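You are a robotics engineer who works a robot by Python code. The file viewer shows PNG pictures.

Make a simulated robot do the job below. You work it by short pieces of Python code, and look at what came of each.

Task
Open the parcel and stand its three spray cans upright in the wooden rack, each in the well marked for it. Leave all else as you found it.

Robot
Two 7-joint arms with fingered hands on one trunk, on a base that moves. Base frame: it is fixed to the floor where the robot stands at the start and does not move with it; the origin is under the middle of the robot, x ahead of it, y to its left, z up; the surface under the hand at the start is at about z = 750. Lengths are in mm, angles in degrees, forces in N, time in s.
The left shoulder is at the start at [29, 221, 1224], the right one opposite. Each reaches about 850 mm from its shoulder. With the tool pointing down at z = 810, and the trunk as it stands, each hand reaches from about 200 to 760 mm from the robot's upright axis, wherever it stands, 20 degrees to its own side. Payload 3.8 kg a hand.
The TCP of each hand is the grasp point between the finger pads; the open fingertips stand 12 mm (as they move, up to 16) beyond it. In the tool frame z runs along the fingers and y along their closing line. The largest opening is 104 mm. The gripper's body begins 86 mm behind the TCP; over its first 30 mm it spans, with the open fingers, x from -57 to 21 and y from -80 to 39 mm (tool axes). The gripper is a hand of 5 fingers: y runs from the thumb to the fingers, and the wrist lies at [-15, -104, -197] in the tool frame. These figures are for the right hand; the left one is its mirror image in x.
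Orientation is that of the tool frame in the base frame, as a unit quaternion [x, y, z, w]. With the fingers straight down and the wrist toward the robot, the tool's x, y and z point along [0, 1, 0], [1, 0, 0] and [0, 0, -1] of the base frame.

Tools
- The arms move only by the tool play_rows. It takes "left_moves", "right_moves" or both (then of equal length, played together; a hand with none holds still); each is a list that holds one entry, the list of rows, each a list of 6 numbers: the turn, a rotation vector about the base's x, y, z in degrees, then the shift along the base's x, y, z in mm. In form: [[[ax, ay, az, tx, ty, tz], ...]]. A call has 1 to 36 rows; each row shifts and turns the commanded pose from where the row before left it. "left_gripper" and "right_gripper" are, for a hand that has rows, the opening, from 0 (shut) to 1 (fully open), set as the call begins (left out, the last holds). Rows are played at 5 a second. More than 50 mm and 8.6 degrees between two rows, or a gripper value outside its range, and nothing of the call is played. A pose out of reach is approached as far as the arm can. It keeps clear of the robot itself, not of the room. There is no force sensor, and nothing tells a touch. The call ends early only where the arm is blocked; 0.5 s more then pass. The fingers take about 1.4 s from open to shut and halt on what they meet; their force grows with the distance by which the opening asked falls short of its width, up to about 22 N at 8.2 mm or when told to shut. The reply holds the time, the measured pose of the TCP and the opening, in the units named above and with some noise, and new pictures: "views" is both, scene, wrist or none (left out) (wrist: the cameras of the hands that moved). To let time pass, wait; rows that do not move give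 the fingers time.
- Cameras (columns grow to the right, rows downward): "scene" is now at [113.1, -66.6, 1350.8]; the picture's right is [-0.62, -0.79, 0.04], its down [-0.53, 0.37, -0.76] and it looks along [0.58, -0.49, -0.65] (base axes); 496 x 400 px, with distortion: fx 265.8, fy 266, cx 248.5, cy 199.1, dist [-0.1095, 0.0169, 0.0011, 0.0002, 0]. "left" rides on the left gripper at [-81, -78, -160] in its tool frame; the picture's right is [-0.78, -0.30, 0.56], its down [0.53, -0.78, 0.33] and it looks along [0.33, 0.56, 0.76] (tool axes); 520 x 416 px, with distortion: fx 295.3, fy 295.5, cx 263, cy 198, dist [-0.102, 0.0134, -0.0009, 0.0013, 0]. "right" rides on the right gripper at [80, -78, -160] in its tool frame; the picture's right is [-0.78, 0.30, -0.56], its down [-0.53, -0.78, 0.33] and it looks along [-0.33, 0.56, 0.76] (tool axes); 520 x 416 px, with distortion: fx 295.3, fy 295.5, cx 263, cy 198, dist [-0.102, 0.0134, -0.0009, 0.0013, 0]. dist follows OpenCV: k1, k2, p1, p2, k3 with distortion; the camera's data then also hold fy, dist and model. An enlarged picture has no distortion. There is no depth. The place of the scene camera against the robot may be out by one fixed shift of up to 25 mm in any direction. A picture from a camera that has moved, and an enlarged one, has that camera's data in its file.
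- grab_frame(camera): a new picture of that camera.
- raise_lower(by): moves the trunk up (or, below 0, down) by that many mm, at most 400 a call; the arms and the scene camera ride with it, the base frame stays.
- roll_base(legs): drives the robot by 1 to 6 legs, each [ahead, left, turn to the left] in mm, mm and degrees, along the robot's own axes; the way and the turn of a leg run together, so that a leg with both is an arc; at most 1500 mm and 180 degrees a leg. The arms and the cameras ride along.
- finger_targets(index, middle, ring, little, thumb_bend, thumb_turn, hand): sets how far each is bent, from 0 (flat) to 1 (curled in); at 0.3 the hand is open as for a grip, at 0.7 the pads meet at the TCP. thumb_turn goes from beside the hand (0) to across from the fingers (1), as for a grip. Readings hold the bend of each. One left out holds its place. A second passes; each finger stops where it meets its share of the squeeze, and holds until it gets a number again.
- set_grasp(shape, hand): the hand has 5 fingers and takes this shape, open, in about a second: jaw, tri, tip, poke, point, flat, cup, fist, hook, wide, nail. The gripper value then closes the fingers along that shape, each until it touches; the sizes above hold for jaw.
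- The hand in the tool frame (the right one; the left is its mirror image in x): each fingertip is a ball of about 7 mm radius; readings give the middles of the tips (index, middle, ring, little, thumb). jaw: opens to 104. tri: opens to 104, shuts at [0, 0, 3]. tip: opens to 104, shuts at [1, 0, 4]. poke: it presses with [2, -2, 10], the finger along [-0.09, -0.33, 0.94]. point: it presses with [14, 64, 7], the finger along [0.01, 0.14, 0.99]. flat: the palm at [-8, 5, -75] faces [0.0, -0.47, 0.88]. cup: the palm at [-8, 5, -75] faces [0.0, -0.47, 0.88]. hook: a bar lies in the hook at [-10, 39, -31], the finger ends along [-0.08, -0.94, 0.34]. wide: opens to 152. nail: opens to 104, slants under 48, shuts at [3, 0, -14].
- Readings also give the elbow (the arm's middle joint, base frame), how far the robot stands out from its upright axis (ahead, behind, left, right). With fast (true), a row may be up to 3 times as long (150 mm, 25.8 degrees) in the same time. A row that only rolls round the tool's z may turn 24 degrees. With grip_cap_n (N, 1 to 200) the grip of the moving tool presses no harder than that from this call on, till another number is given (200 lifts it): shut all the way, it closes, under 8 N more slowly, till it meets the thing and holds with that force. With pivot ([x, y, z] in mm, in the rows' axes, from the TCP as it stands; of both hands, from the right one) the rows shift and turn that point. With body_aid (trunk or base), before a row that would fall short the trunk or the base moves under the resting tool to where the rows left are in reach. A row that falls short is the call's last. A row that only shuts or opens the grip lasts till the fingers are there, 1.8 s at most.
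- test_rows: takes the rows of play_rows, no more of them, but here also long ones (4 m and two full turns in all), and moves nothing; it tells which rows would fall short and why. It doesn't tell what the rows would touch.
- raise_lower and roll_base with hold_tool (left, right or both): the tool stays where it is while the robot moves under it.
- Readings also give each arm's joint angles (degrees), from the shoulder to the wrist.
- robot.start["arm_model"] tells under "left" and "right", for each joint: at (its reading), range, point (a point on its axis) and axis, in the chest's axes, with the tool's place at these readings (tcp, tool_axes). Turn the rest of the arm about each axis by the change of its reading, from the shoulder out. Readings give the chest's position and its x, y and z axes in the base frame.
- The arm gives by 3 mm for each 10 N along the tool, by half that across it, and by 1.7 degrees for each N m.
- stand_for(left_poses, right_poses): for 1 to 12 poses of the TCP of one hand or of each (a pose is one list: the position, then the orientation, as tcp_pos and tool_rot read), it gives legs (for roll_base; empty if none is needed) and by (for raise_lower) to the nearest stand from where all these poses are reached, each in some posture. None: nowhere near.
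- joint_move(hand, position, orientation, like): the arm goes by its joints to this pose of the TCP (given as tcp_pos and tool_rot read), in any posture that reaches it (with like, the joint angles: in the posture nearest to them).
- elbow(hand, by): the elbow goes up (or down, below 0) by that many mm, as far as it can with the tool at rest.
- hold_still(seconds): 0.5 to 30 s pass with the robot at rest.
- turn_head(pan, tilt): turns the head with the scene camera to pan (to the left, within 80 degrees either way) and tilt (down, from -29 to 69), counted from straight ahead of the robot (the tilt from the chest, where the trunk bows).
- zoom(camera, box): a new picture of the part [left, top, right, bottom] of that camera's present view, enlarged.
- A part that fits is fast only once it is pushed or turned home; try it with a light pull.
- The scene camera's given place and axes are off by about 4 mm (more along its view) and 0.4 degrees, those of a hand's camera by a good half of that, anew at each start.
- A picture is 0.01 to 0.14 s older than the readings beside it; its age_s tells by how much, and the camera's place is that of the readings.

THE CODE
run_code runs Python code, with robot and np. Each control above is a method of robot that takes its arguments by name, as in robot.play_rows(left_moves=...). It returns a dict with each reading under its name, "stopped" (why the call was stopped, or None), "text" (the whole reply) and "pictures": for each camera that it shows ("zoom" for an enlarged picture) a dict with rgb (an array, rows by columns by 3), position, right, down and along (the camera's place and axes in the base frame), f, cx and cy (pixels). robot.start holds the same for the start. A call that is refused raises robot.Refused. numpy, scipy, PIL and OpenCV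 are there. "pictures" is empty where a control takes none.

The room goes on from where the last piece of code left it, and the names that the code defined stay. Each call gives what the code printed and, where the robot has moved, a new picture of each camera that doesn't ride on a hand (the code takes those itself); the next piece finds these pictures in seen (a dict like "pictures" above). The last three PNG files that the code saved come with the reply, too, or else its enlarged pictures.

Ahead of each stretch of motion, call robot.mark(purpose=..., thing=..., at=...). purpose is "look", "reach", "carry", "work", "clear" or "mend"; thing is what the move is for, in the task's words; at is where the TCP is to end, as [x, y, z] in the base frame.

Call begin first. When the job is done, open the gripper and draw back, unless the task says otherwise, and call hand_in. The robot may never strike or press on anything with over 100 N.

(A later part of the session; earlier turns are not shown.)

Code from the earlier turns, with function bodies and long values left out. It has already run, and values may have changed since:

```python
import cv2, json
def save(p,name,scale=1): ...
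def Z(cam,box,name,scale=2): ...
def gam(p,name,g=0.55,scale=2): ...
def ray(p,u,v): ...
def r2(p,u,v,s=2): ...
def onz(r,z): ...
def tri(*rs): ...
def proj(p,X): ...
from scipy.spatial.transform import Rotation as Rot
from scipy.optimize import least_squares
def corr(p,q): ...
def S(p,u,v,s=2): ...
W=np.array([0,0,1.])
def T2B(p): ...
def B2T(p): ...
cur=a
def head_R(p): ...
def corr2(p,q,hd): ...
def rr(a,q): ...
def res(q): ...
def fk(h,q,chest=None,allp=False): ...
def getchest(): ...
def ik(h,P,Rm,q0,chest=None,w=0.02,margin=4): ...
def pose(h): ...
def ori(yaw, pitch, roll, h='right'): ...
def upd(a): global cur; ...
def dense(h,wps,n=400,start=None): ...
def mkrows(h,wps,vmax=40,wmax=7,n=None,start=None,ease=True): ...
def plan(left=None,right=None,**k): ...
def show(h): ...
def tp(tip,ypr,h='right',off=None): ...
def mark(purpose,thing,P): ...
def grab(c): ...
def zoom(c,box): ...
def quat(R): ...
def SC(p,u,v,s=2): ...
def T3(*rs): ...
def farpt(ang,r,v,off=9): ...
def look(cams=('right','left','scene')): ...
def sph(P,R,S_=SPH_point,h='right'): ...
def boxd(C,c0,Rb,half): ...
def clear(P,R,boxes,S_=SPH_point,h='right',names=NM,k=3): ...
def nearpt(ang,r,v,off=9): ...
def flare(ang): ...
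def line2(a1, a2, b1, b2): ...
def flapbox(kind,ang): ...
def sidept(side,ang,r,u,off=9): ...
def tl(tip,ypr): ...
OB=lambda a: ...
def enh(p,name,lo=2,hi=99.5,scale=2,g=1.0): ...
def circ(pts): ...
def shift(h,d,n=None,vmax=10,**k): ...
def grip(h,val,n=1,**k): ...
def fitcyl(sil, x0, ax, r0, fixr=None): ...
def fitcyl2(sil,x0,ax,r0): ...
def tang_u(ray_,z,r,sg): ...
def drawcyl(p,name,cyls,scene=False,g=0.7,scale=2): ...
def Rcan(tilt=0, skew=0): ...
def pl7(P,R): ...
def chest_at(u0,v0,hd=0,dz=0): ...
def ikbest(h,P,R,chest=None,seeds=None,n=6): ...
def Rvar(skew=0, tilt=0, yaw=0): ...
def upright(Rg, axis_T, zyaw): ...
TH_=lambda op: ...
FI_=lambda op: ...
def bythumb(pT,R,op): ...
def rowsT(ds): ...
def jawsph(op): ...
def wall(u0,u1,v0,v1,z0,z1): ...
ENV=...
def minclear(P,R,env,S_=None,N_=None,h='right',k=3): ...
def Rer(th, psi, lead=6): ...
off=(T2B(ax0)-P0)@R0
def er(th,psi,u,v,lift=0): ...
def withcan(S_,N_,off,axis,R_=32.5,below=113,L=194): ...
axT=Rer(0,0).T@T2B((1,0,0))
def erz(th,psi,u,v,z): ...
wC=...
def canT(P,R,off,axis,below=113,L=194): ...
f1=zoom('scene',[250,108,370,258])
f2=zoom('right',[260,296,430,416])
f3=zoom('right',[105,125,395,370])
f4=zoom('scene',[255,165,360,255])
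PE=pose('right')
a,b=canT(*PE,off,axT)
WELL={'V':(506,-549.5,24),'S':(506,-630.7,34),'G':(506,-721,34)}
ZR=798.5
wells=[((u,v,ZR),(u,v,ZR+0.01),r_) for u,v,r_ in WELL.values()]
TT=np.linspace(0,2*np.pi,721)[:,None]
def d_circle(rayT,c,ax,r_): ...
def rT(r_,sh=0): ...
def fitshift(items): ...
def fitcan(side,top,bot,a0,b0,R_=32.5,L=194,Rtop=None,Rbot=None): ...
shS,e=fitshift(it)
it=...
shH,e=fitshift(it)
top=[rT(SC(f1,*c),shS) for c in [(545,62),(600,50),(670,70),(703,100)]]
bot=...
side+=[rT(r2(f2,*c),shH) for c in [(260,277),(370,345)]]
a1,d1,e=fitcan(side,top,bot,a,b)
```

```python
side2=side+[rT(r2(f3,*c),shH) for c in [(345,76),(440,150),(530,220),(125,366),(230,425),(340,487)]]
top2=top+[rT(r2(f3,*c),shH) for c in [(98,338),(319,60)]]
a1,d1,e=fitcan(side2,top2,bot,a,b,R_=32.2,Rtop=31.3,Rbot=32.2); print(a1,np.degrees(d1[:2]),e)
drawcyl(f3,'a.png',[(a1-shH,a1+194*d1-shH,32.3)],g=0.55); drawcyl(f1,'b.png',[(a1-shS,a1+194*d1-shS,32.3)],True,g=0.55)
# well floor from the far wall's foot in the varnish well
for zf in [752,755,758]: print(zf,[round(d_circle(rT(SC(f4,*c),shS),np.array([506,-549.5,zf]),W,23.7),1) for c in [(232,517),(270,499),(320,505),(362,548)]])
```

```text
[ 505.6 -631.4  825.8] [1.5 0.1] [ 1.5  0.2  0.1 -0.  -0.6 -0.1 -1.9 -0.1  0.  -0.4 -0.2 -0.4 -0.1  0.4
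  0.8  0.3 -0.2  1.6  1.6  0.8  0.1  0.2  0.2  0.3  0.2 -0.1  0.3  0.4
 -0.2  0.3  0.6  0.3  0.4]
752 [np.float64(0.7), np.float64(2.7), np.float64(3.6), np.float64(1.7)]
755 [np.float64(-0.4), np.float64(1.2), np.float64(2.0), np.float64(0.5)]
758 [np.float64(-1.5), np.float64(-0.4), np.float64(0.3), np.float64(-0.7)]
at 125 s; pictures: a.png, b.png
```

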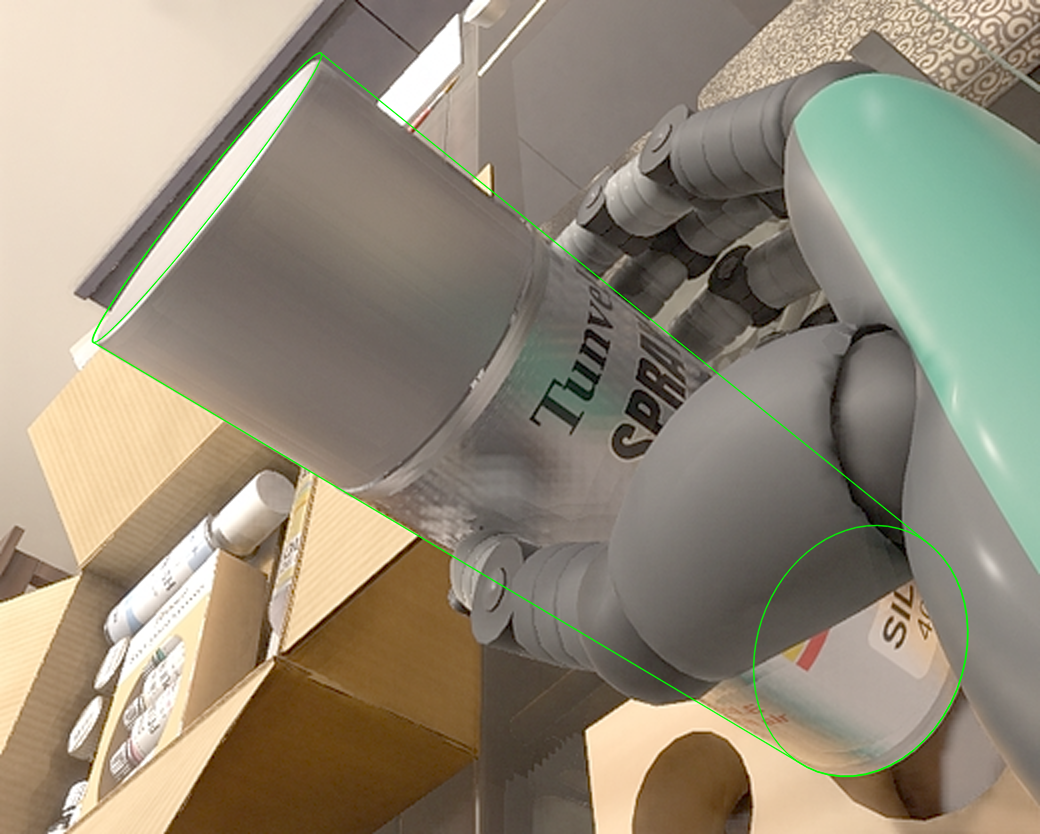

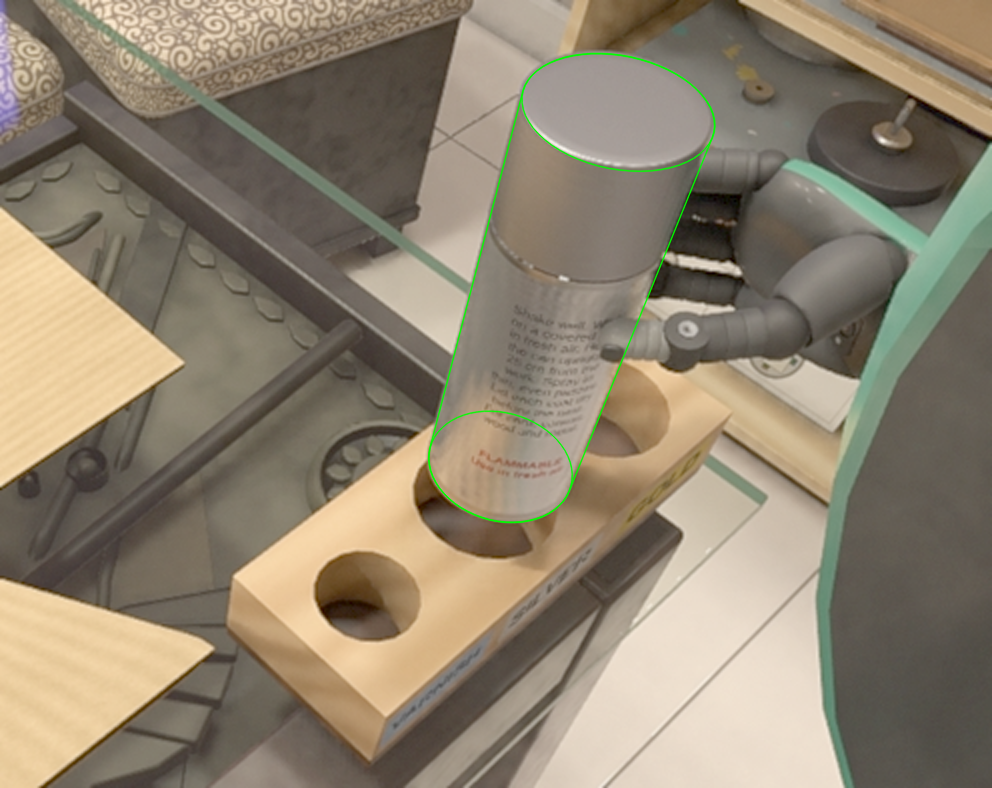

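```python
def movecan(a_now,d_now,a_tgt,n=4):
    P,R=pose('right'); Rc=Rot.align_vectors([[0,0,1.]],[T2B(d_now)])[0]
    P2=T2B(a_tgt)+Rc.apply(P-T2B(a_now)); return (P2,Rc.as_matrix()@R)
w=movecan(a1,d1,(506,-630.7,803))
mark('carry','silver spray can',w[0]-[0,0,46])
upd(robot.play_rows(**plan(right=[w],vmax=8))); show('right'); print(B2T(w[0]))
f2=zoom('right',[260,296,430,416]); f4=zoom('scene',[255,165,360,255])
drawcyl(f2,'a.png',[],g=0.6); drawcyl(f4,'b.png',[],True,g=0.55)
```

```text
right tcp [ 496.6 -638.4  918.7] open 53.4 q [-57.4, 34.1, 36.7, 97.1, -12.5, 53.7, 141.2] elbow [  70.7 -595.3 1092.2] bend [0.46, 0.46, 0.48, 0.51, 0.55, 1.0]
  tips [[ 532.  -655.2  926. ]
 [ 531.3 -656.8  908.4]
 [ 526.6 -660.4  892. ]
 [ 516.6 -671.2  879.2]
 [ 471.1 -619.1  917.3]]
[ 496.3 -638.7  918.6]
at 126 s; pictures: scene, a.png, b.png
```

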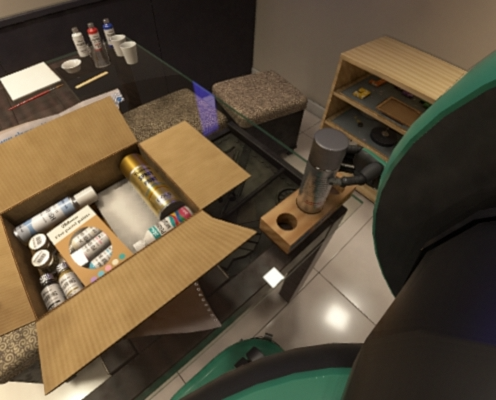

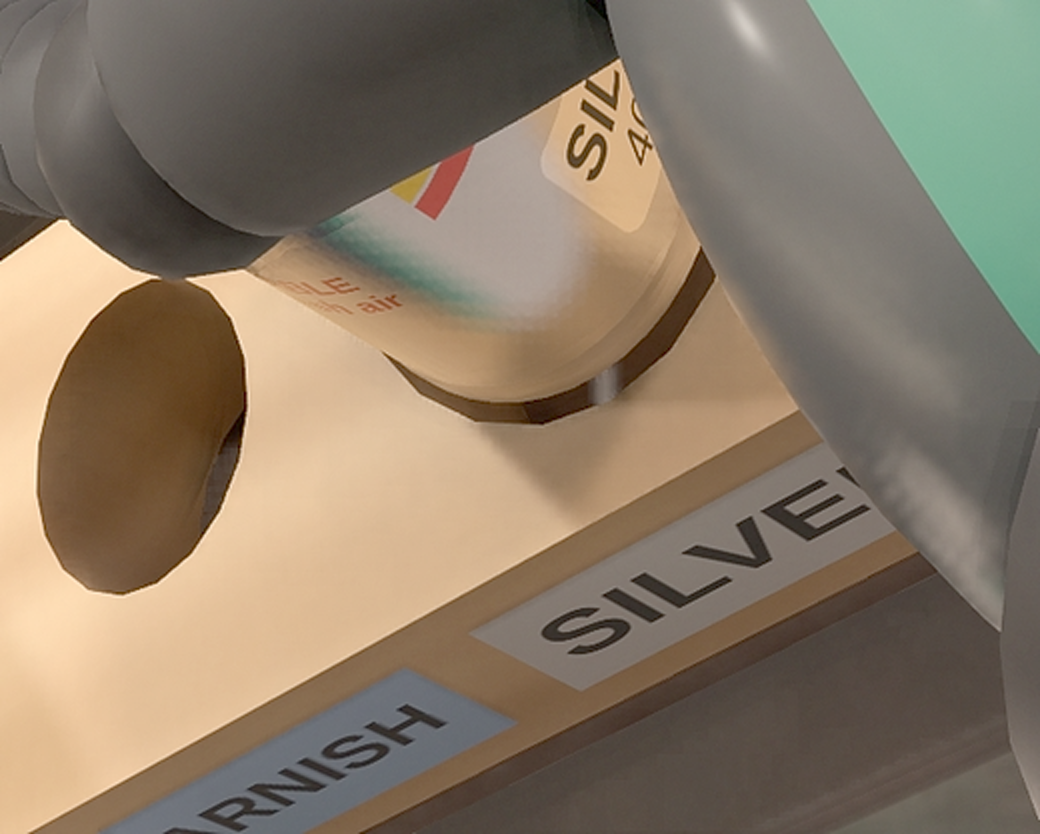

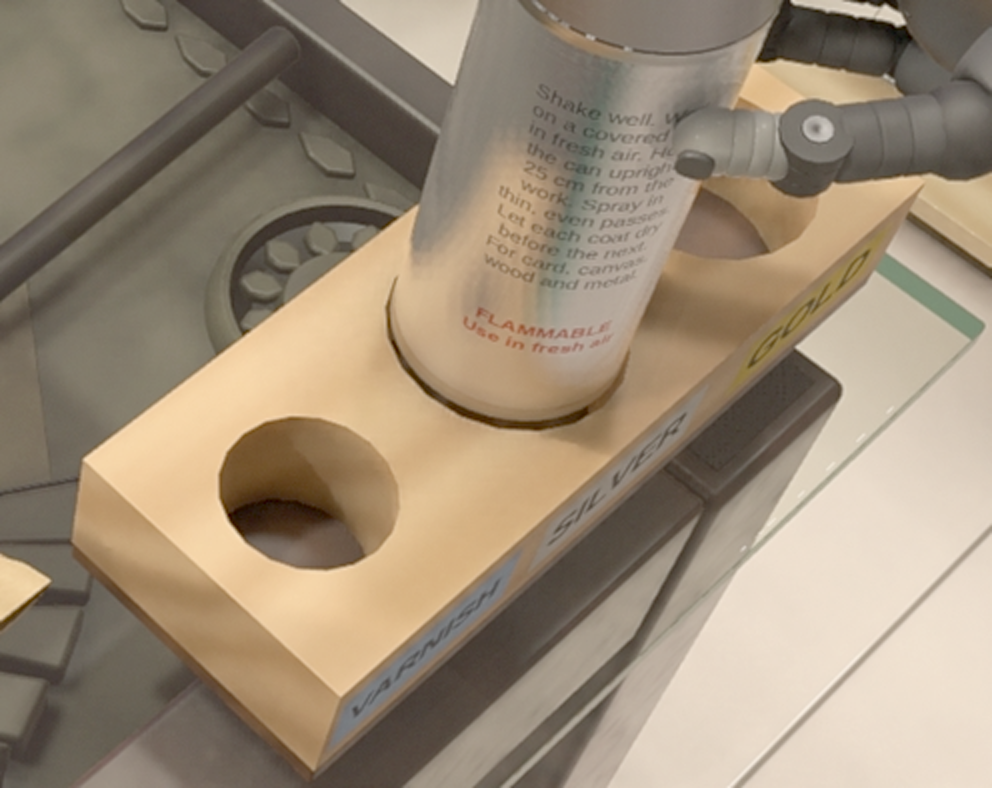

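```python
def canshift(ref,box=(200,190,300,290)):
    a=zoom('right',box); g0=cv2.cvtColor(ref['rgb'],cv2.COLOR_RGB2GRAY).astype(np.float32); g1=cv2.cvtColor(a['rgb'],cv2.COLOR_RGB2GRAY).astype(np.float32)
    h,w=g0.shape; t=g0[h//4:3*h//4,w//4:3*w//4]; r_=cv2.matchTemplate(g1,t,cv2.TM_CCOEFF_NORMED); _,mx,_,loc=cv2.minMaxLoc(r_)
    return np.array([loc[0]-w//4,loc[1]-h//4])*295.3/a['f'],round(mx,2)
ref=zoom('right',(230,200,310,280))
z0=pose('right')[0][2]
upd(robot.play_rows(right_moves=rowsT([(0,0,-3),(0,0,-4),(0,0,-4)]))); sft=canshift(ref,(230,200,310,280)); dz=z0-pose('right')[0][2]; print(sft,dz)
if np.abs(sft[0]).max()<1.5 and dz>9.5:
    upd(robot.play_rows(right_moves=rowsT([(0,0,-6),(0,0,-9),(0,0,-9),(0,0,-6),(0,0,-4)]))); print(canshift(ref,(230,200,310,280)),z0-pose('right')[0][2])
show('right'); print(minclear(*pose('right'),ENV))
f2=zoom('right',[260,296,430,416]); f4=zoom('scene',[255,135,380,255])
drawcyl(f2,'a.png',[],g=0.6); drawcyl(f4,'b.png',[],True,g=0.55)
```

```text
(array([-4.3, -2.5]), 0.67) 6.300000000000068
right tcp [ 496.9 -638.2  912.4] open 53.4 q [-55.8, 34.2, 35.4, 95.5, -12.5, 54.7, 140.0] elbow [  73.2 -594.7 1088.7] bend [0.46, 0.46, 0.48, 0.51, 0.55, 0.99]
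  tips [[ 530.9 -655.   919.9]
 [ 532.1 -655.9  903.2]
 [ 527.4 -660.1  886.3]
 [ 517.7 -671.1  873.4]
 [ 469.9 -618.5  912.8]]
rack/edge65 table/edge113 R/i0:148
at 127 s; pictures: scene, a.png, b.png
```

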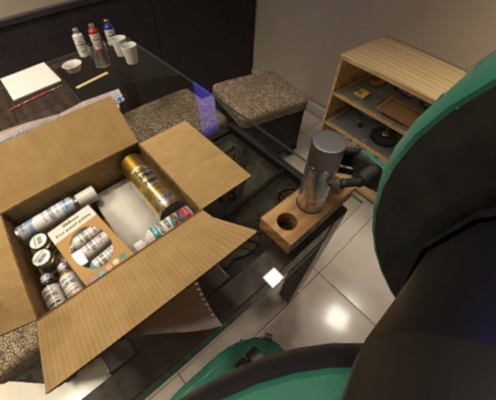

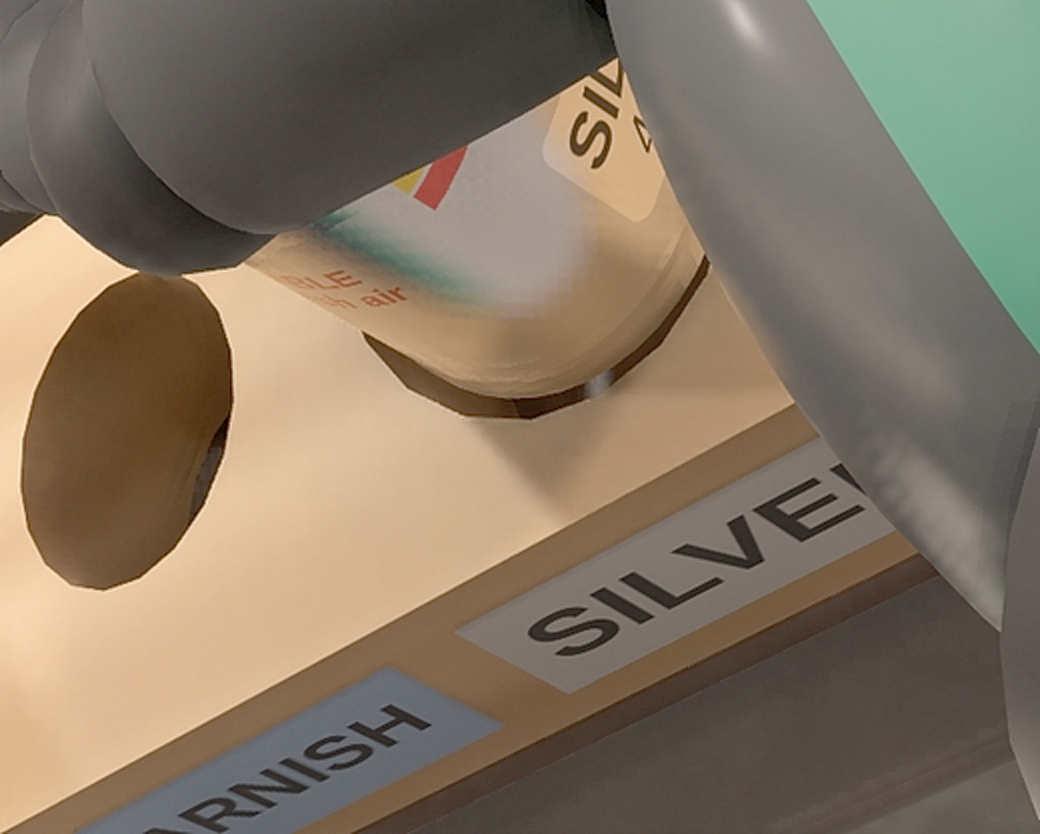

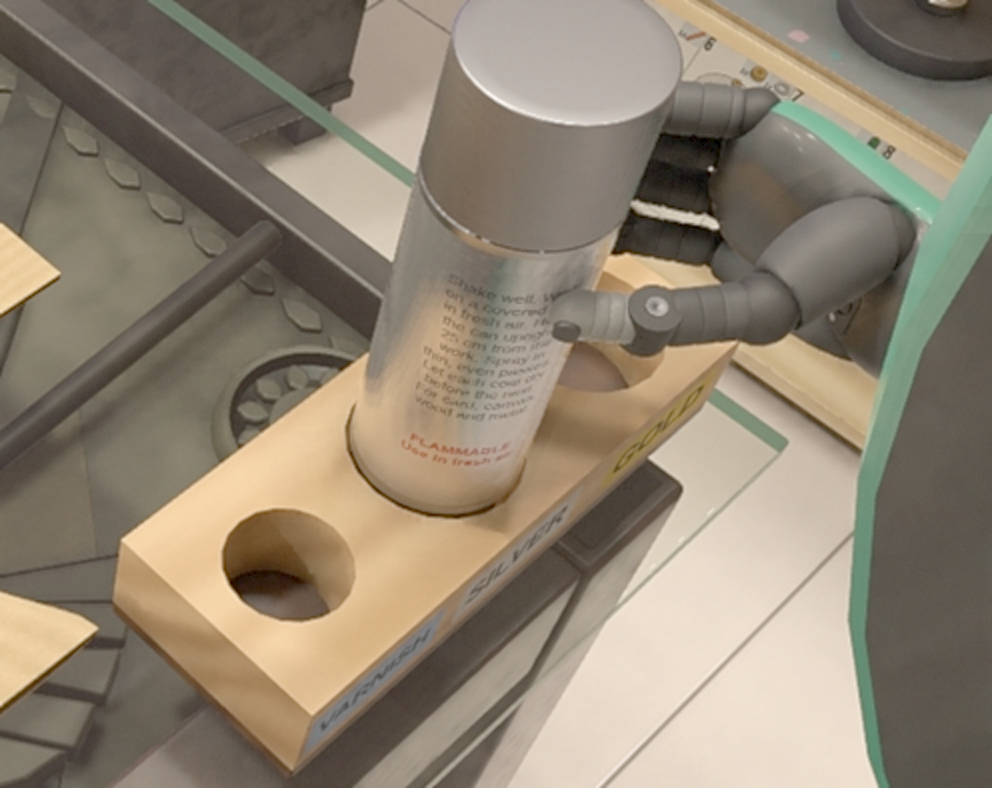

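```python
def fitc(pts,r_):
    pts=np.array(pts); s=least_squares(lambda c:np.linalg.norm(pts-c,axis=1)-r_,[506,-631.]); return s.x,np.round(s.fun,1)
for z_ in [798.5]:
    wl=[B2T(onz(r2(f2,*c),z_))[:2] for c in [(362,331),(405,385),(463,414),(530,418),(598,395),(660,345),(708,277)]]
    cn=[B2T(onz(r2(f2,*c),z_))[:2] for c in [(410,362),(460,388),(520,400),(580,386),(640,344),(700,260)]]
    print('hand well',fitc(wl,34),'can',fitc(cn,32.3))
    wl=[B2T(onz(SC(f4,*c),z_))[:2] for c in [(354,402),(346,428),(354,462),(381,494),(417,513),(455,518),(492,509),(515,487),(524,465)]]
    cn=[B2T(onz(SC(f4,*c),z_))[:2] for c in [(350,430),(360,465),(388,494),(420,509),(455,513),(490,502),(513,480)]]
    print('scene well',fitc(wl,34),'can',fitc(cn,32.3))
f5=zoom('scene',[275,160,358,230]); gam(f5,'a.png',0.8)
f6=zoom('right',[305,315,392,385]); gam(f6,'b.png',0.8)
```

```text
hand well (array([ 504.7, -631. ]), array([ 0. ,  0.1, -0. , -0.1, -0.1, -0.1,  0.2])) can (array([ 505.3, -632. ]), array([ 0. , -0.3,  0.2,  0.3, -0. , -0.2]))
scene well (array([ 508.1, -634.8]), array([-0.1, -0.4, -0.6, -0.2,  0.3,  0.3,  0.2, -0.7, -0.8])) can (array([ 508.6, -635. ]), array([-0.4, -0.3,  0. ,  0.3,  0.4, -0.4, -0.6]))
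at 127 s; pictures: a.png, b.png
```

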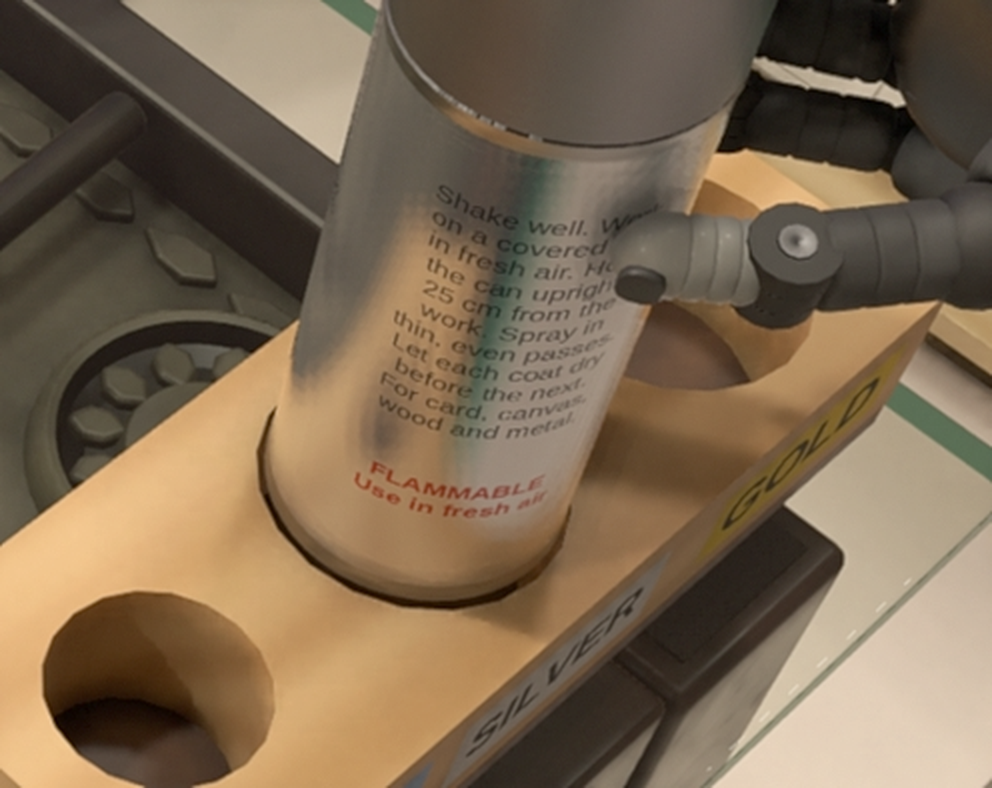

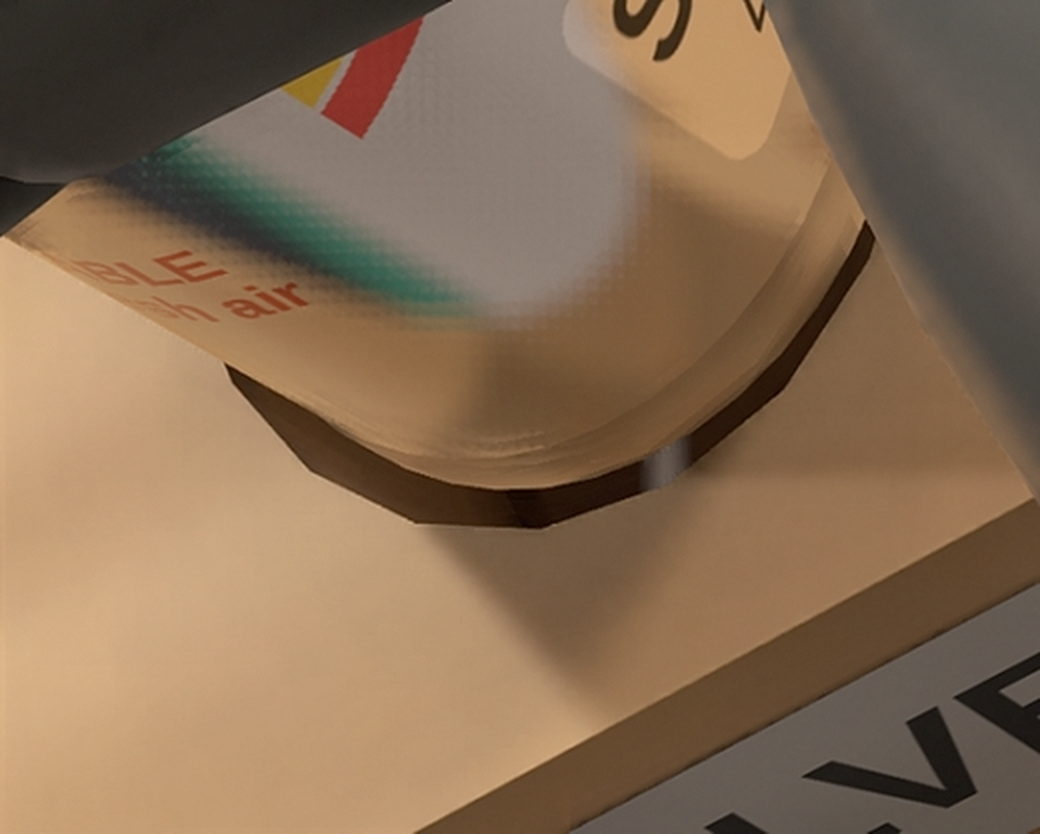

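```python
mark('mend','silver spray can',pose('right')[0]-[0,0,8])
z0=pose('right')[0][2]
upd(robot.play_rows(right_moves=rowsT([(0,0,3),(-0.4,0.6,3),(-0.5,0.8,0),(0,0,0),(0,0,-3),(0,0,-3),(0,0,-3)]))); print(z0-pose('right')[0][2]); show('right')
f5=zoom('scene',[275,160,358,230]); gam(f5,'a.png',0.8)
f6=zoom('right',[305,315,392,385]); gam(f6,'b.png',0.8)
```

```text
6.699999999999932
right tcp [ 495.  -637.7  905.7] open 30.9 q [-55.7, 34.1, 34.7, 94.9, -12.6, 54.6, 139.7] elbow [  75.2 -594.7 1087.4] bend [0.64, 0.56, 0.52, 0.52, 0.88, 1.0]
  tips [[ 510.7 -644.6  911.9]
 [ 518.2 -649.9  895.3]
 [ 520.3 -656.8  880.1]
 [ 515.9 -668.8  866.3]
 [ 492.2 -641.6  908.6]]
at 129 s; pictures: scene, a.png, b.png
```

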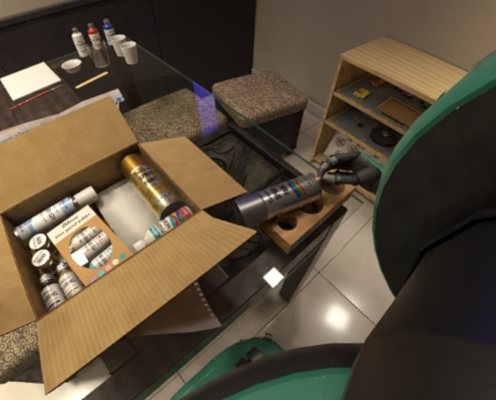

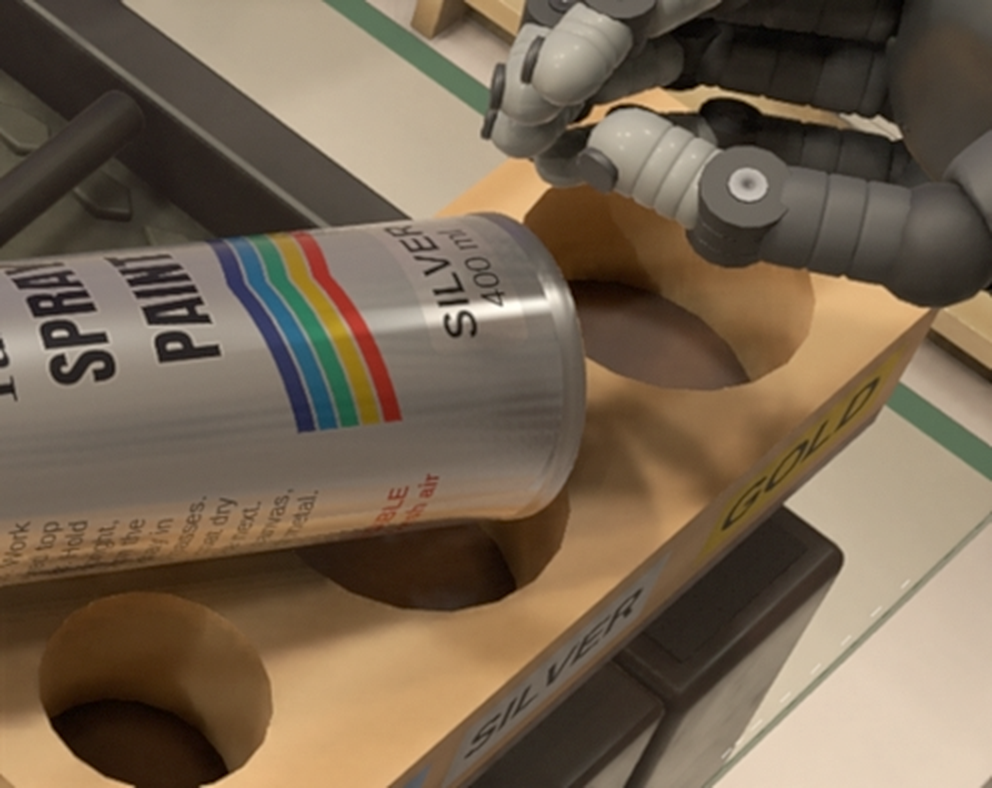

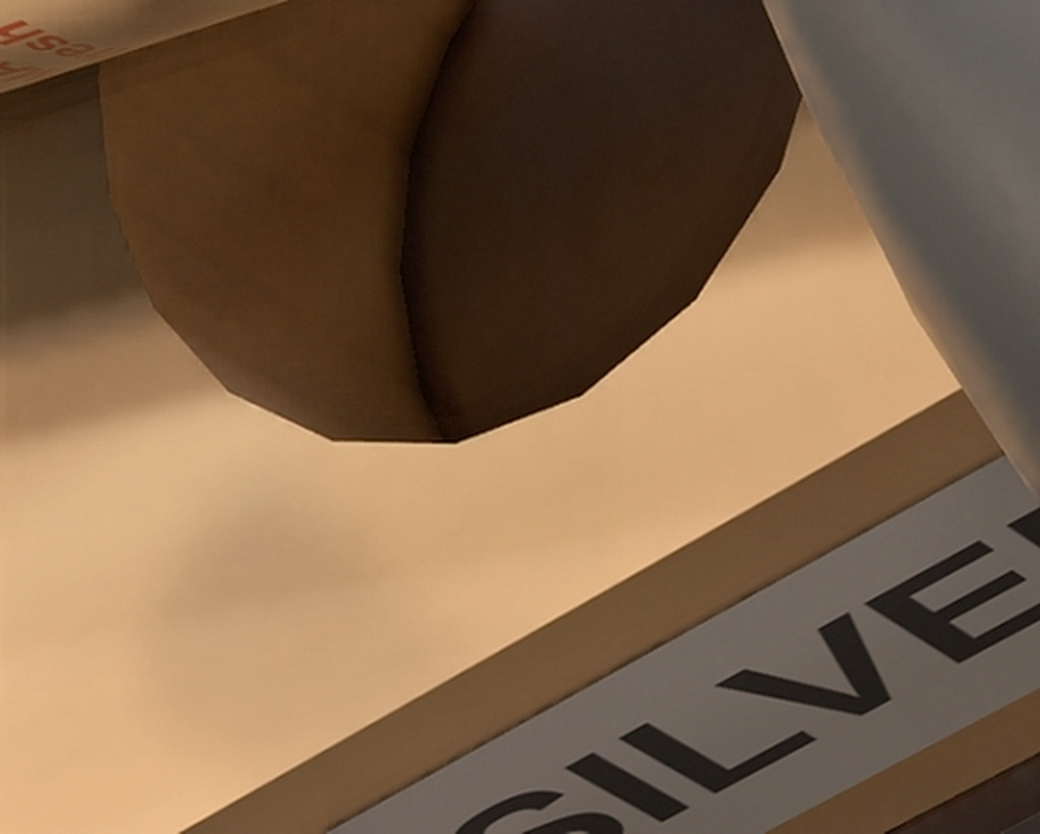

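```python
upd(robot.hold_still(seconds=1.5))
D=look(('scene','right'))
```

```text
at 132 s; pictures: scene, a.png, b.png
```

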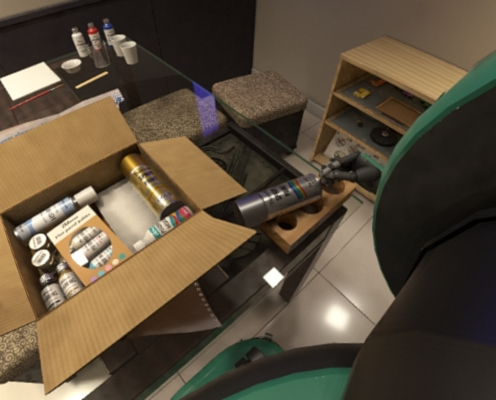

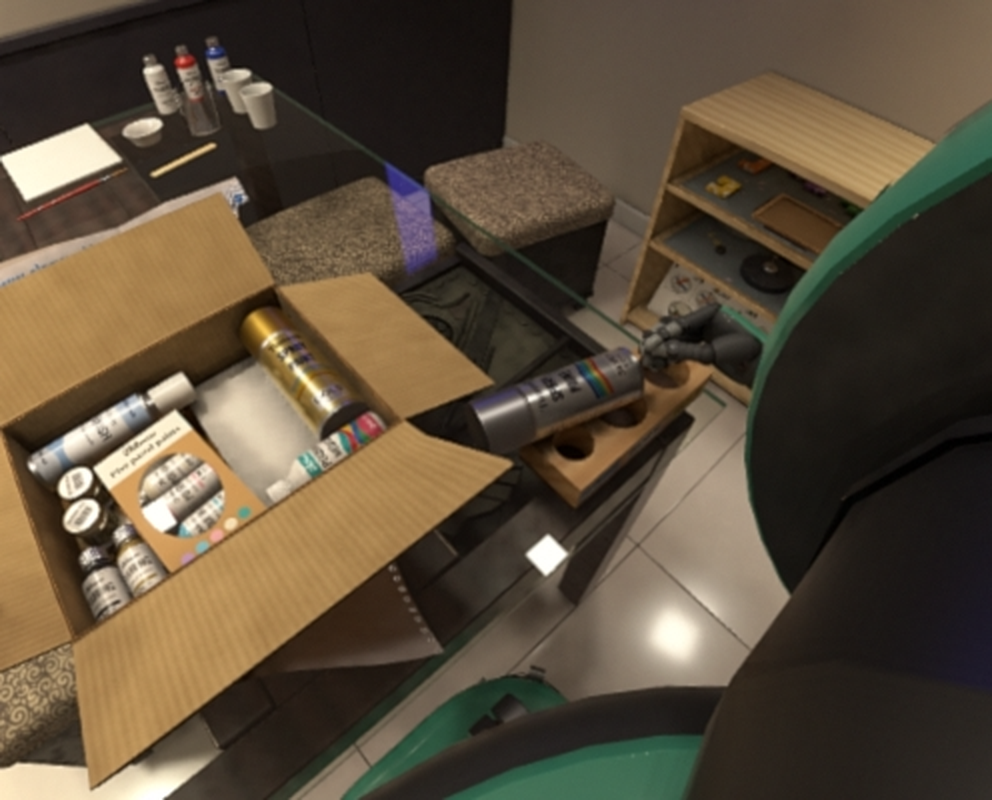

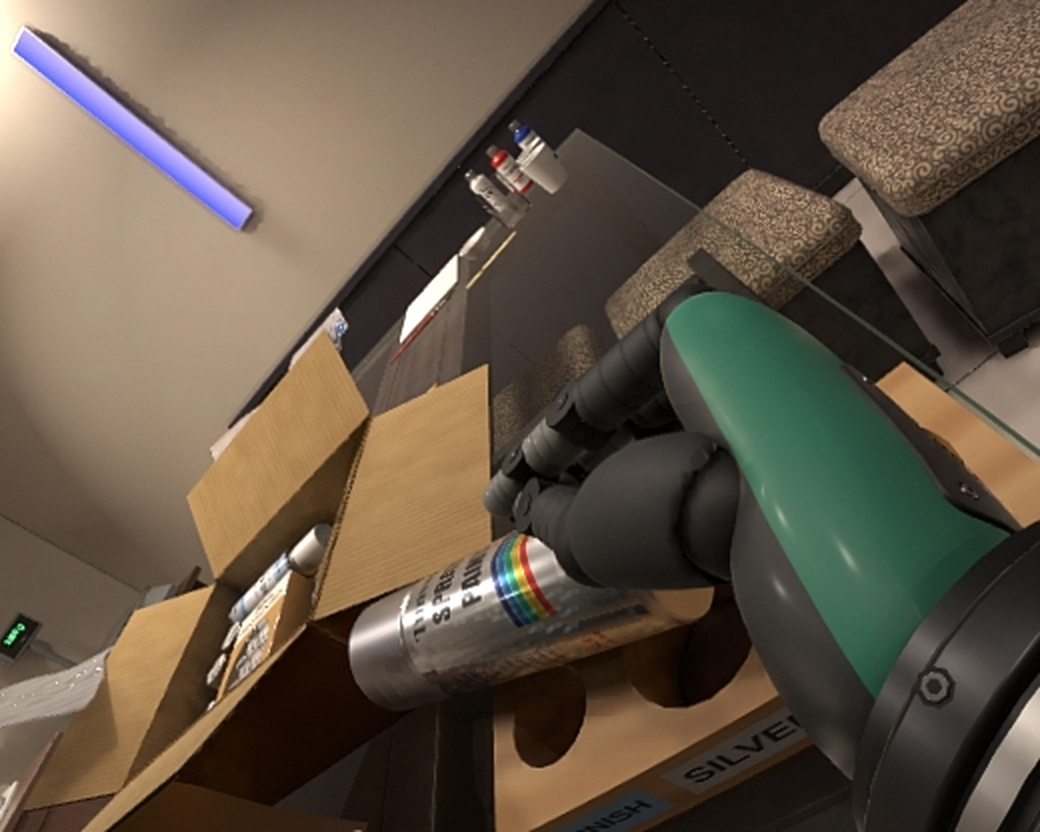

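```python
g1=zoom('scene',[215,150,365,262]); g2=zoom('right',[160,245,400,416]); gam(g1,'a.png',0.6); gam(g2,'b.png',0.6)
g3=grab('left'); save(g3,'c.png',2); show('left')
```

```text
left tcp [ 691.7  131.6 1049.8] open 3.3 q [23.2, 64.0, -1.1, 104.4, 95.5, -80.6, -36.9] elbow [ 332.9  289.1 1116. ] bend [0.69, 0.69, 0.71, 0.46, 0.69, 1.0]
  tips [[ 692.3  120.2 1048.4]
 [ 705.1  132.3 1044.8]
 [ 715.1  143.8 1049.5]
 [ 749.5  123.8 1065.6]
 [ 686.8  135.8 1046.6]]
at 132 s; pictures: a.png, b.png, c.png
```

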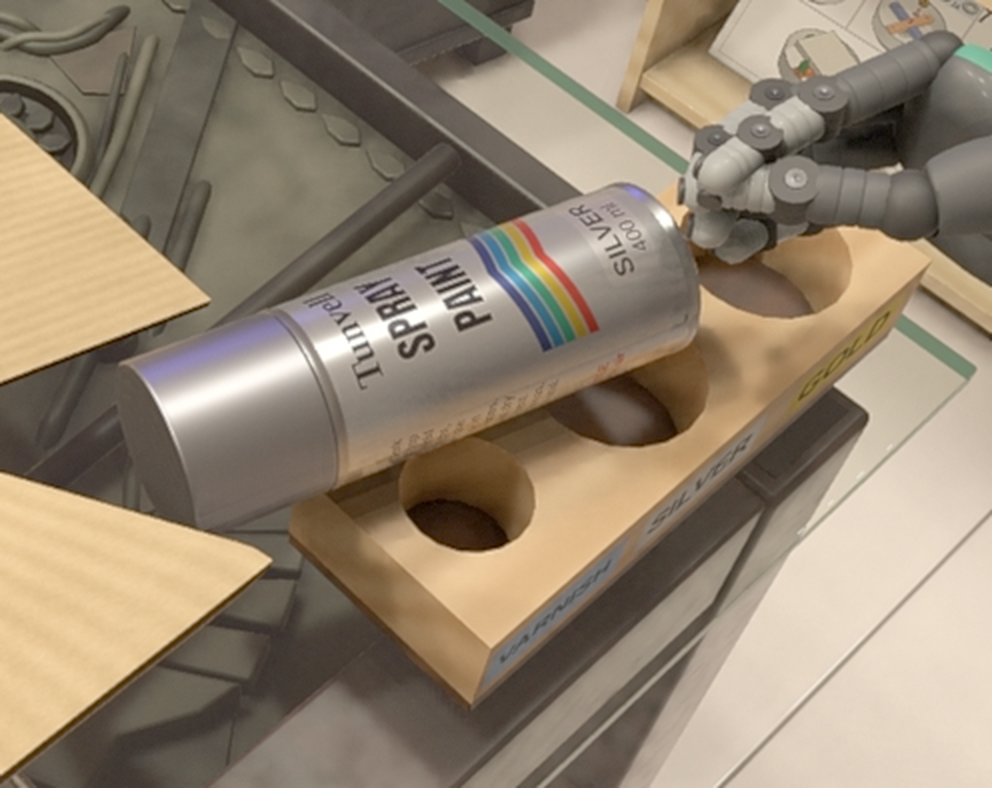

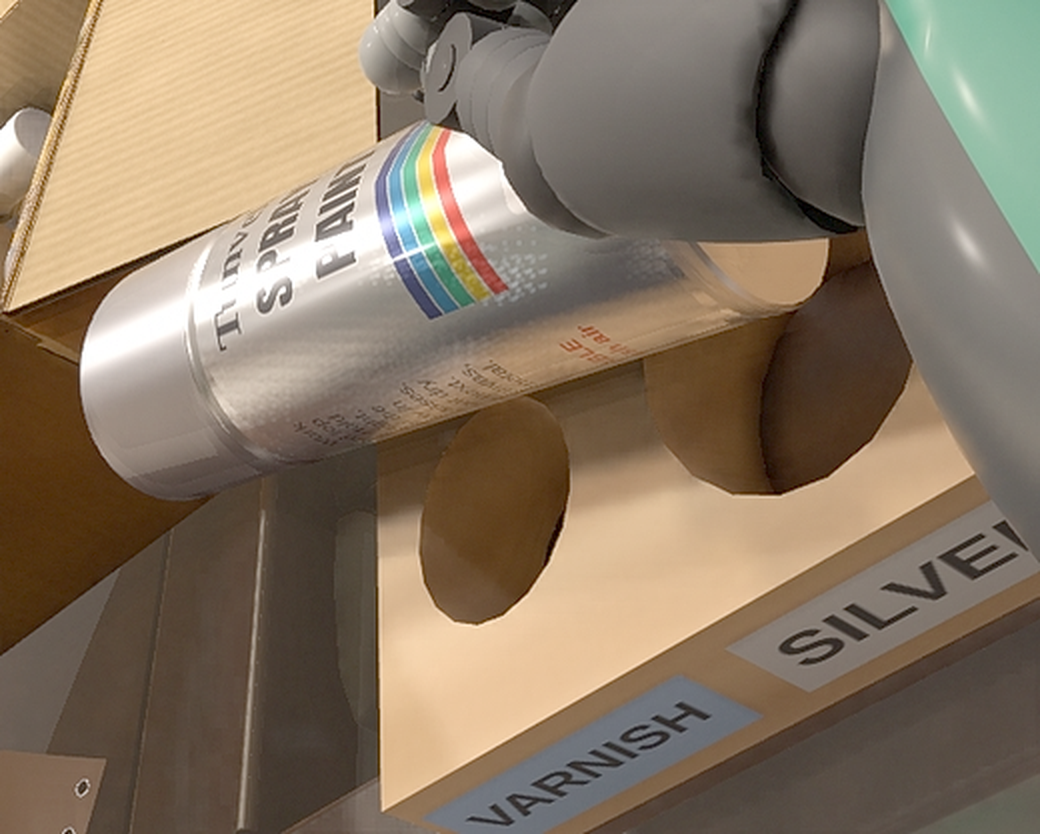

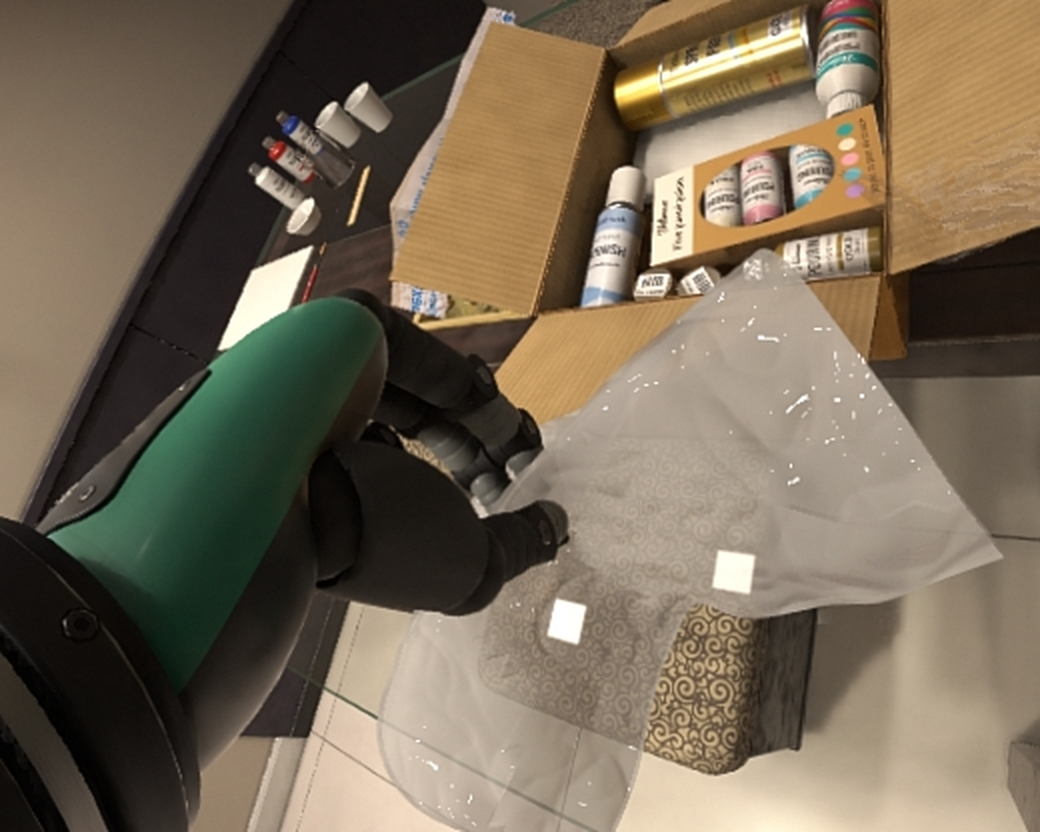

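```python
def wellsfit(pts,r_,c0):
    pts=np.array(pts); s=least_squares(lambda c:np.linalg.norm(pts-c,axis=1)-r_,c0); return s.x,np.round(s.fun,1)
def onzT(r_,z): o,e=r_; return (o+e*(z-o[2])/e[2])[:2]
print('V scene',wellsfit([onzT(rT(SC(g1,*c),shS),ZR) for c in [(399,490),(412,530),(440,547),(475,551),(515,537),(535,500),(520,462)]],23.8,[506,-549]))
print('S scene',wellsfit([onzT(rT(SC(g1,*c),shS),ZR) for c in [(552,412),(590,441),(640,446),(685,432),(706,400)]],33.8,[506,-631]))
print('V hand',wellsfit([onzT(rT(r2(g2,*c),shH),ZR) for c in [(419,530),(432,595),(470,625),(520,595),(560,520),(570,460),(528,397),(470,418)]],23.8,[506,-549]))
print('S hand',wellsfit([onzT(rT(r2(g2,*c),shH),ZR) for c in [(645,385),(660,440),(690,476),(732,495),(778,492),(830,476),(878,430),(909,370)]],33.8,[506,-631]))
side=[rT(SC(g1,*c),shS) for c in [(140,357),(270,308),(450,243),(600,187),(230,523),(330,492),(500,420),(660,357)]]+[rT(r2(g2,*c),shH) for c in [(140,272),(250,208),(400,133),(230,487),(380,443),(560,385),(760,320)]]
top=[rT(SC(g1,*c),shS) for c in [(119,385),(122,440),(150,505)]]+[rT(r2(g2,*c),shH) for c in [(81,380),(100,450),(150,495),(95,315)]]
bot=[rT(SC(g1,*c),shS) for c in [(650,192),(690,245),(700,300),(692,338)]]
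aS,dS,e=fitcan(side,top,bot,np.array([515,-650,831.]),np.array([555,-460,831.]),R_=32.3,Rtop=31.3,Rbot=32.2); print(aS,dS*100,aS+194*dS,e)
drawcyl(g1,'a.png',[(aS-shS,aS+194*dS-shS,32.3)],True,g=0.55); drawcyl(g2,'b.png',[(aS-shH,aS+194*dS-shH,32.3)],g=0.55)
print('right flap corner',T3(SC(g1,210,301),r2(D['right'],488,507)),B2T(onz(SC(g1,210,301),868)),'near flap',B2T(onz(SC(g1,272,563),915)))
```

```text
V scene (array([ 506.7, -549.5]), array([-0.4,  1.3,  0.5, -0.6, -0.5,  0.5,  0.8]))
S scene (array([ 506.3, -631.6]), array([-0.9,  0.9, -0.3,  0.2, -0.5]))
V hand (array([ 507., -550.]), array([ 0.1, -0.4,  0.6, -0.4, -0.6,  0.6, -0.1, -0.3]))
S hand (array([ 506.2, -631.1]), array([-0.4,  0.3,  0.3,  0.1, -0.6,  0.2,  0. , -0.1]))
[ 518.1 -648.6  834.4] [29.  95.7 -2.2] [ 574.5 -463.   830.1] [-0.2  0.2 -0.1  0.3 -2.2  0.6 -0.6 -0.3 -0.6  0.3 -1.3 -0.6  0.4  0.4
  0.3 -1.4  1.7  1.1 -0.2 -0.2  0.3  0.4  0.4  1.1 -0.  -0.2]
right flap corner (array([ 627.7, -538.8,  823.3]), [13.0, 13.0]) [ 589.2 -503.7  868. ] near flap [ 487.5 -432.2  915. ]
at 132 s; pictures: a.png, b.png
```

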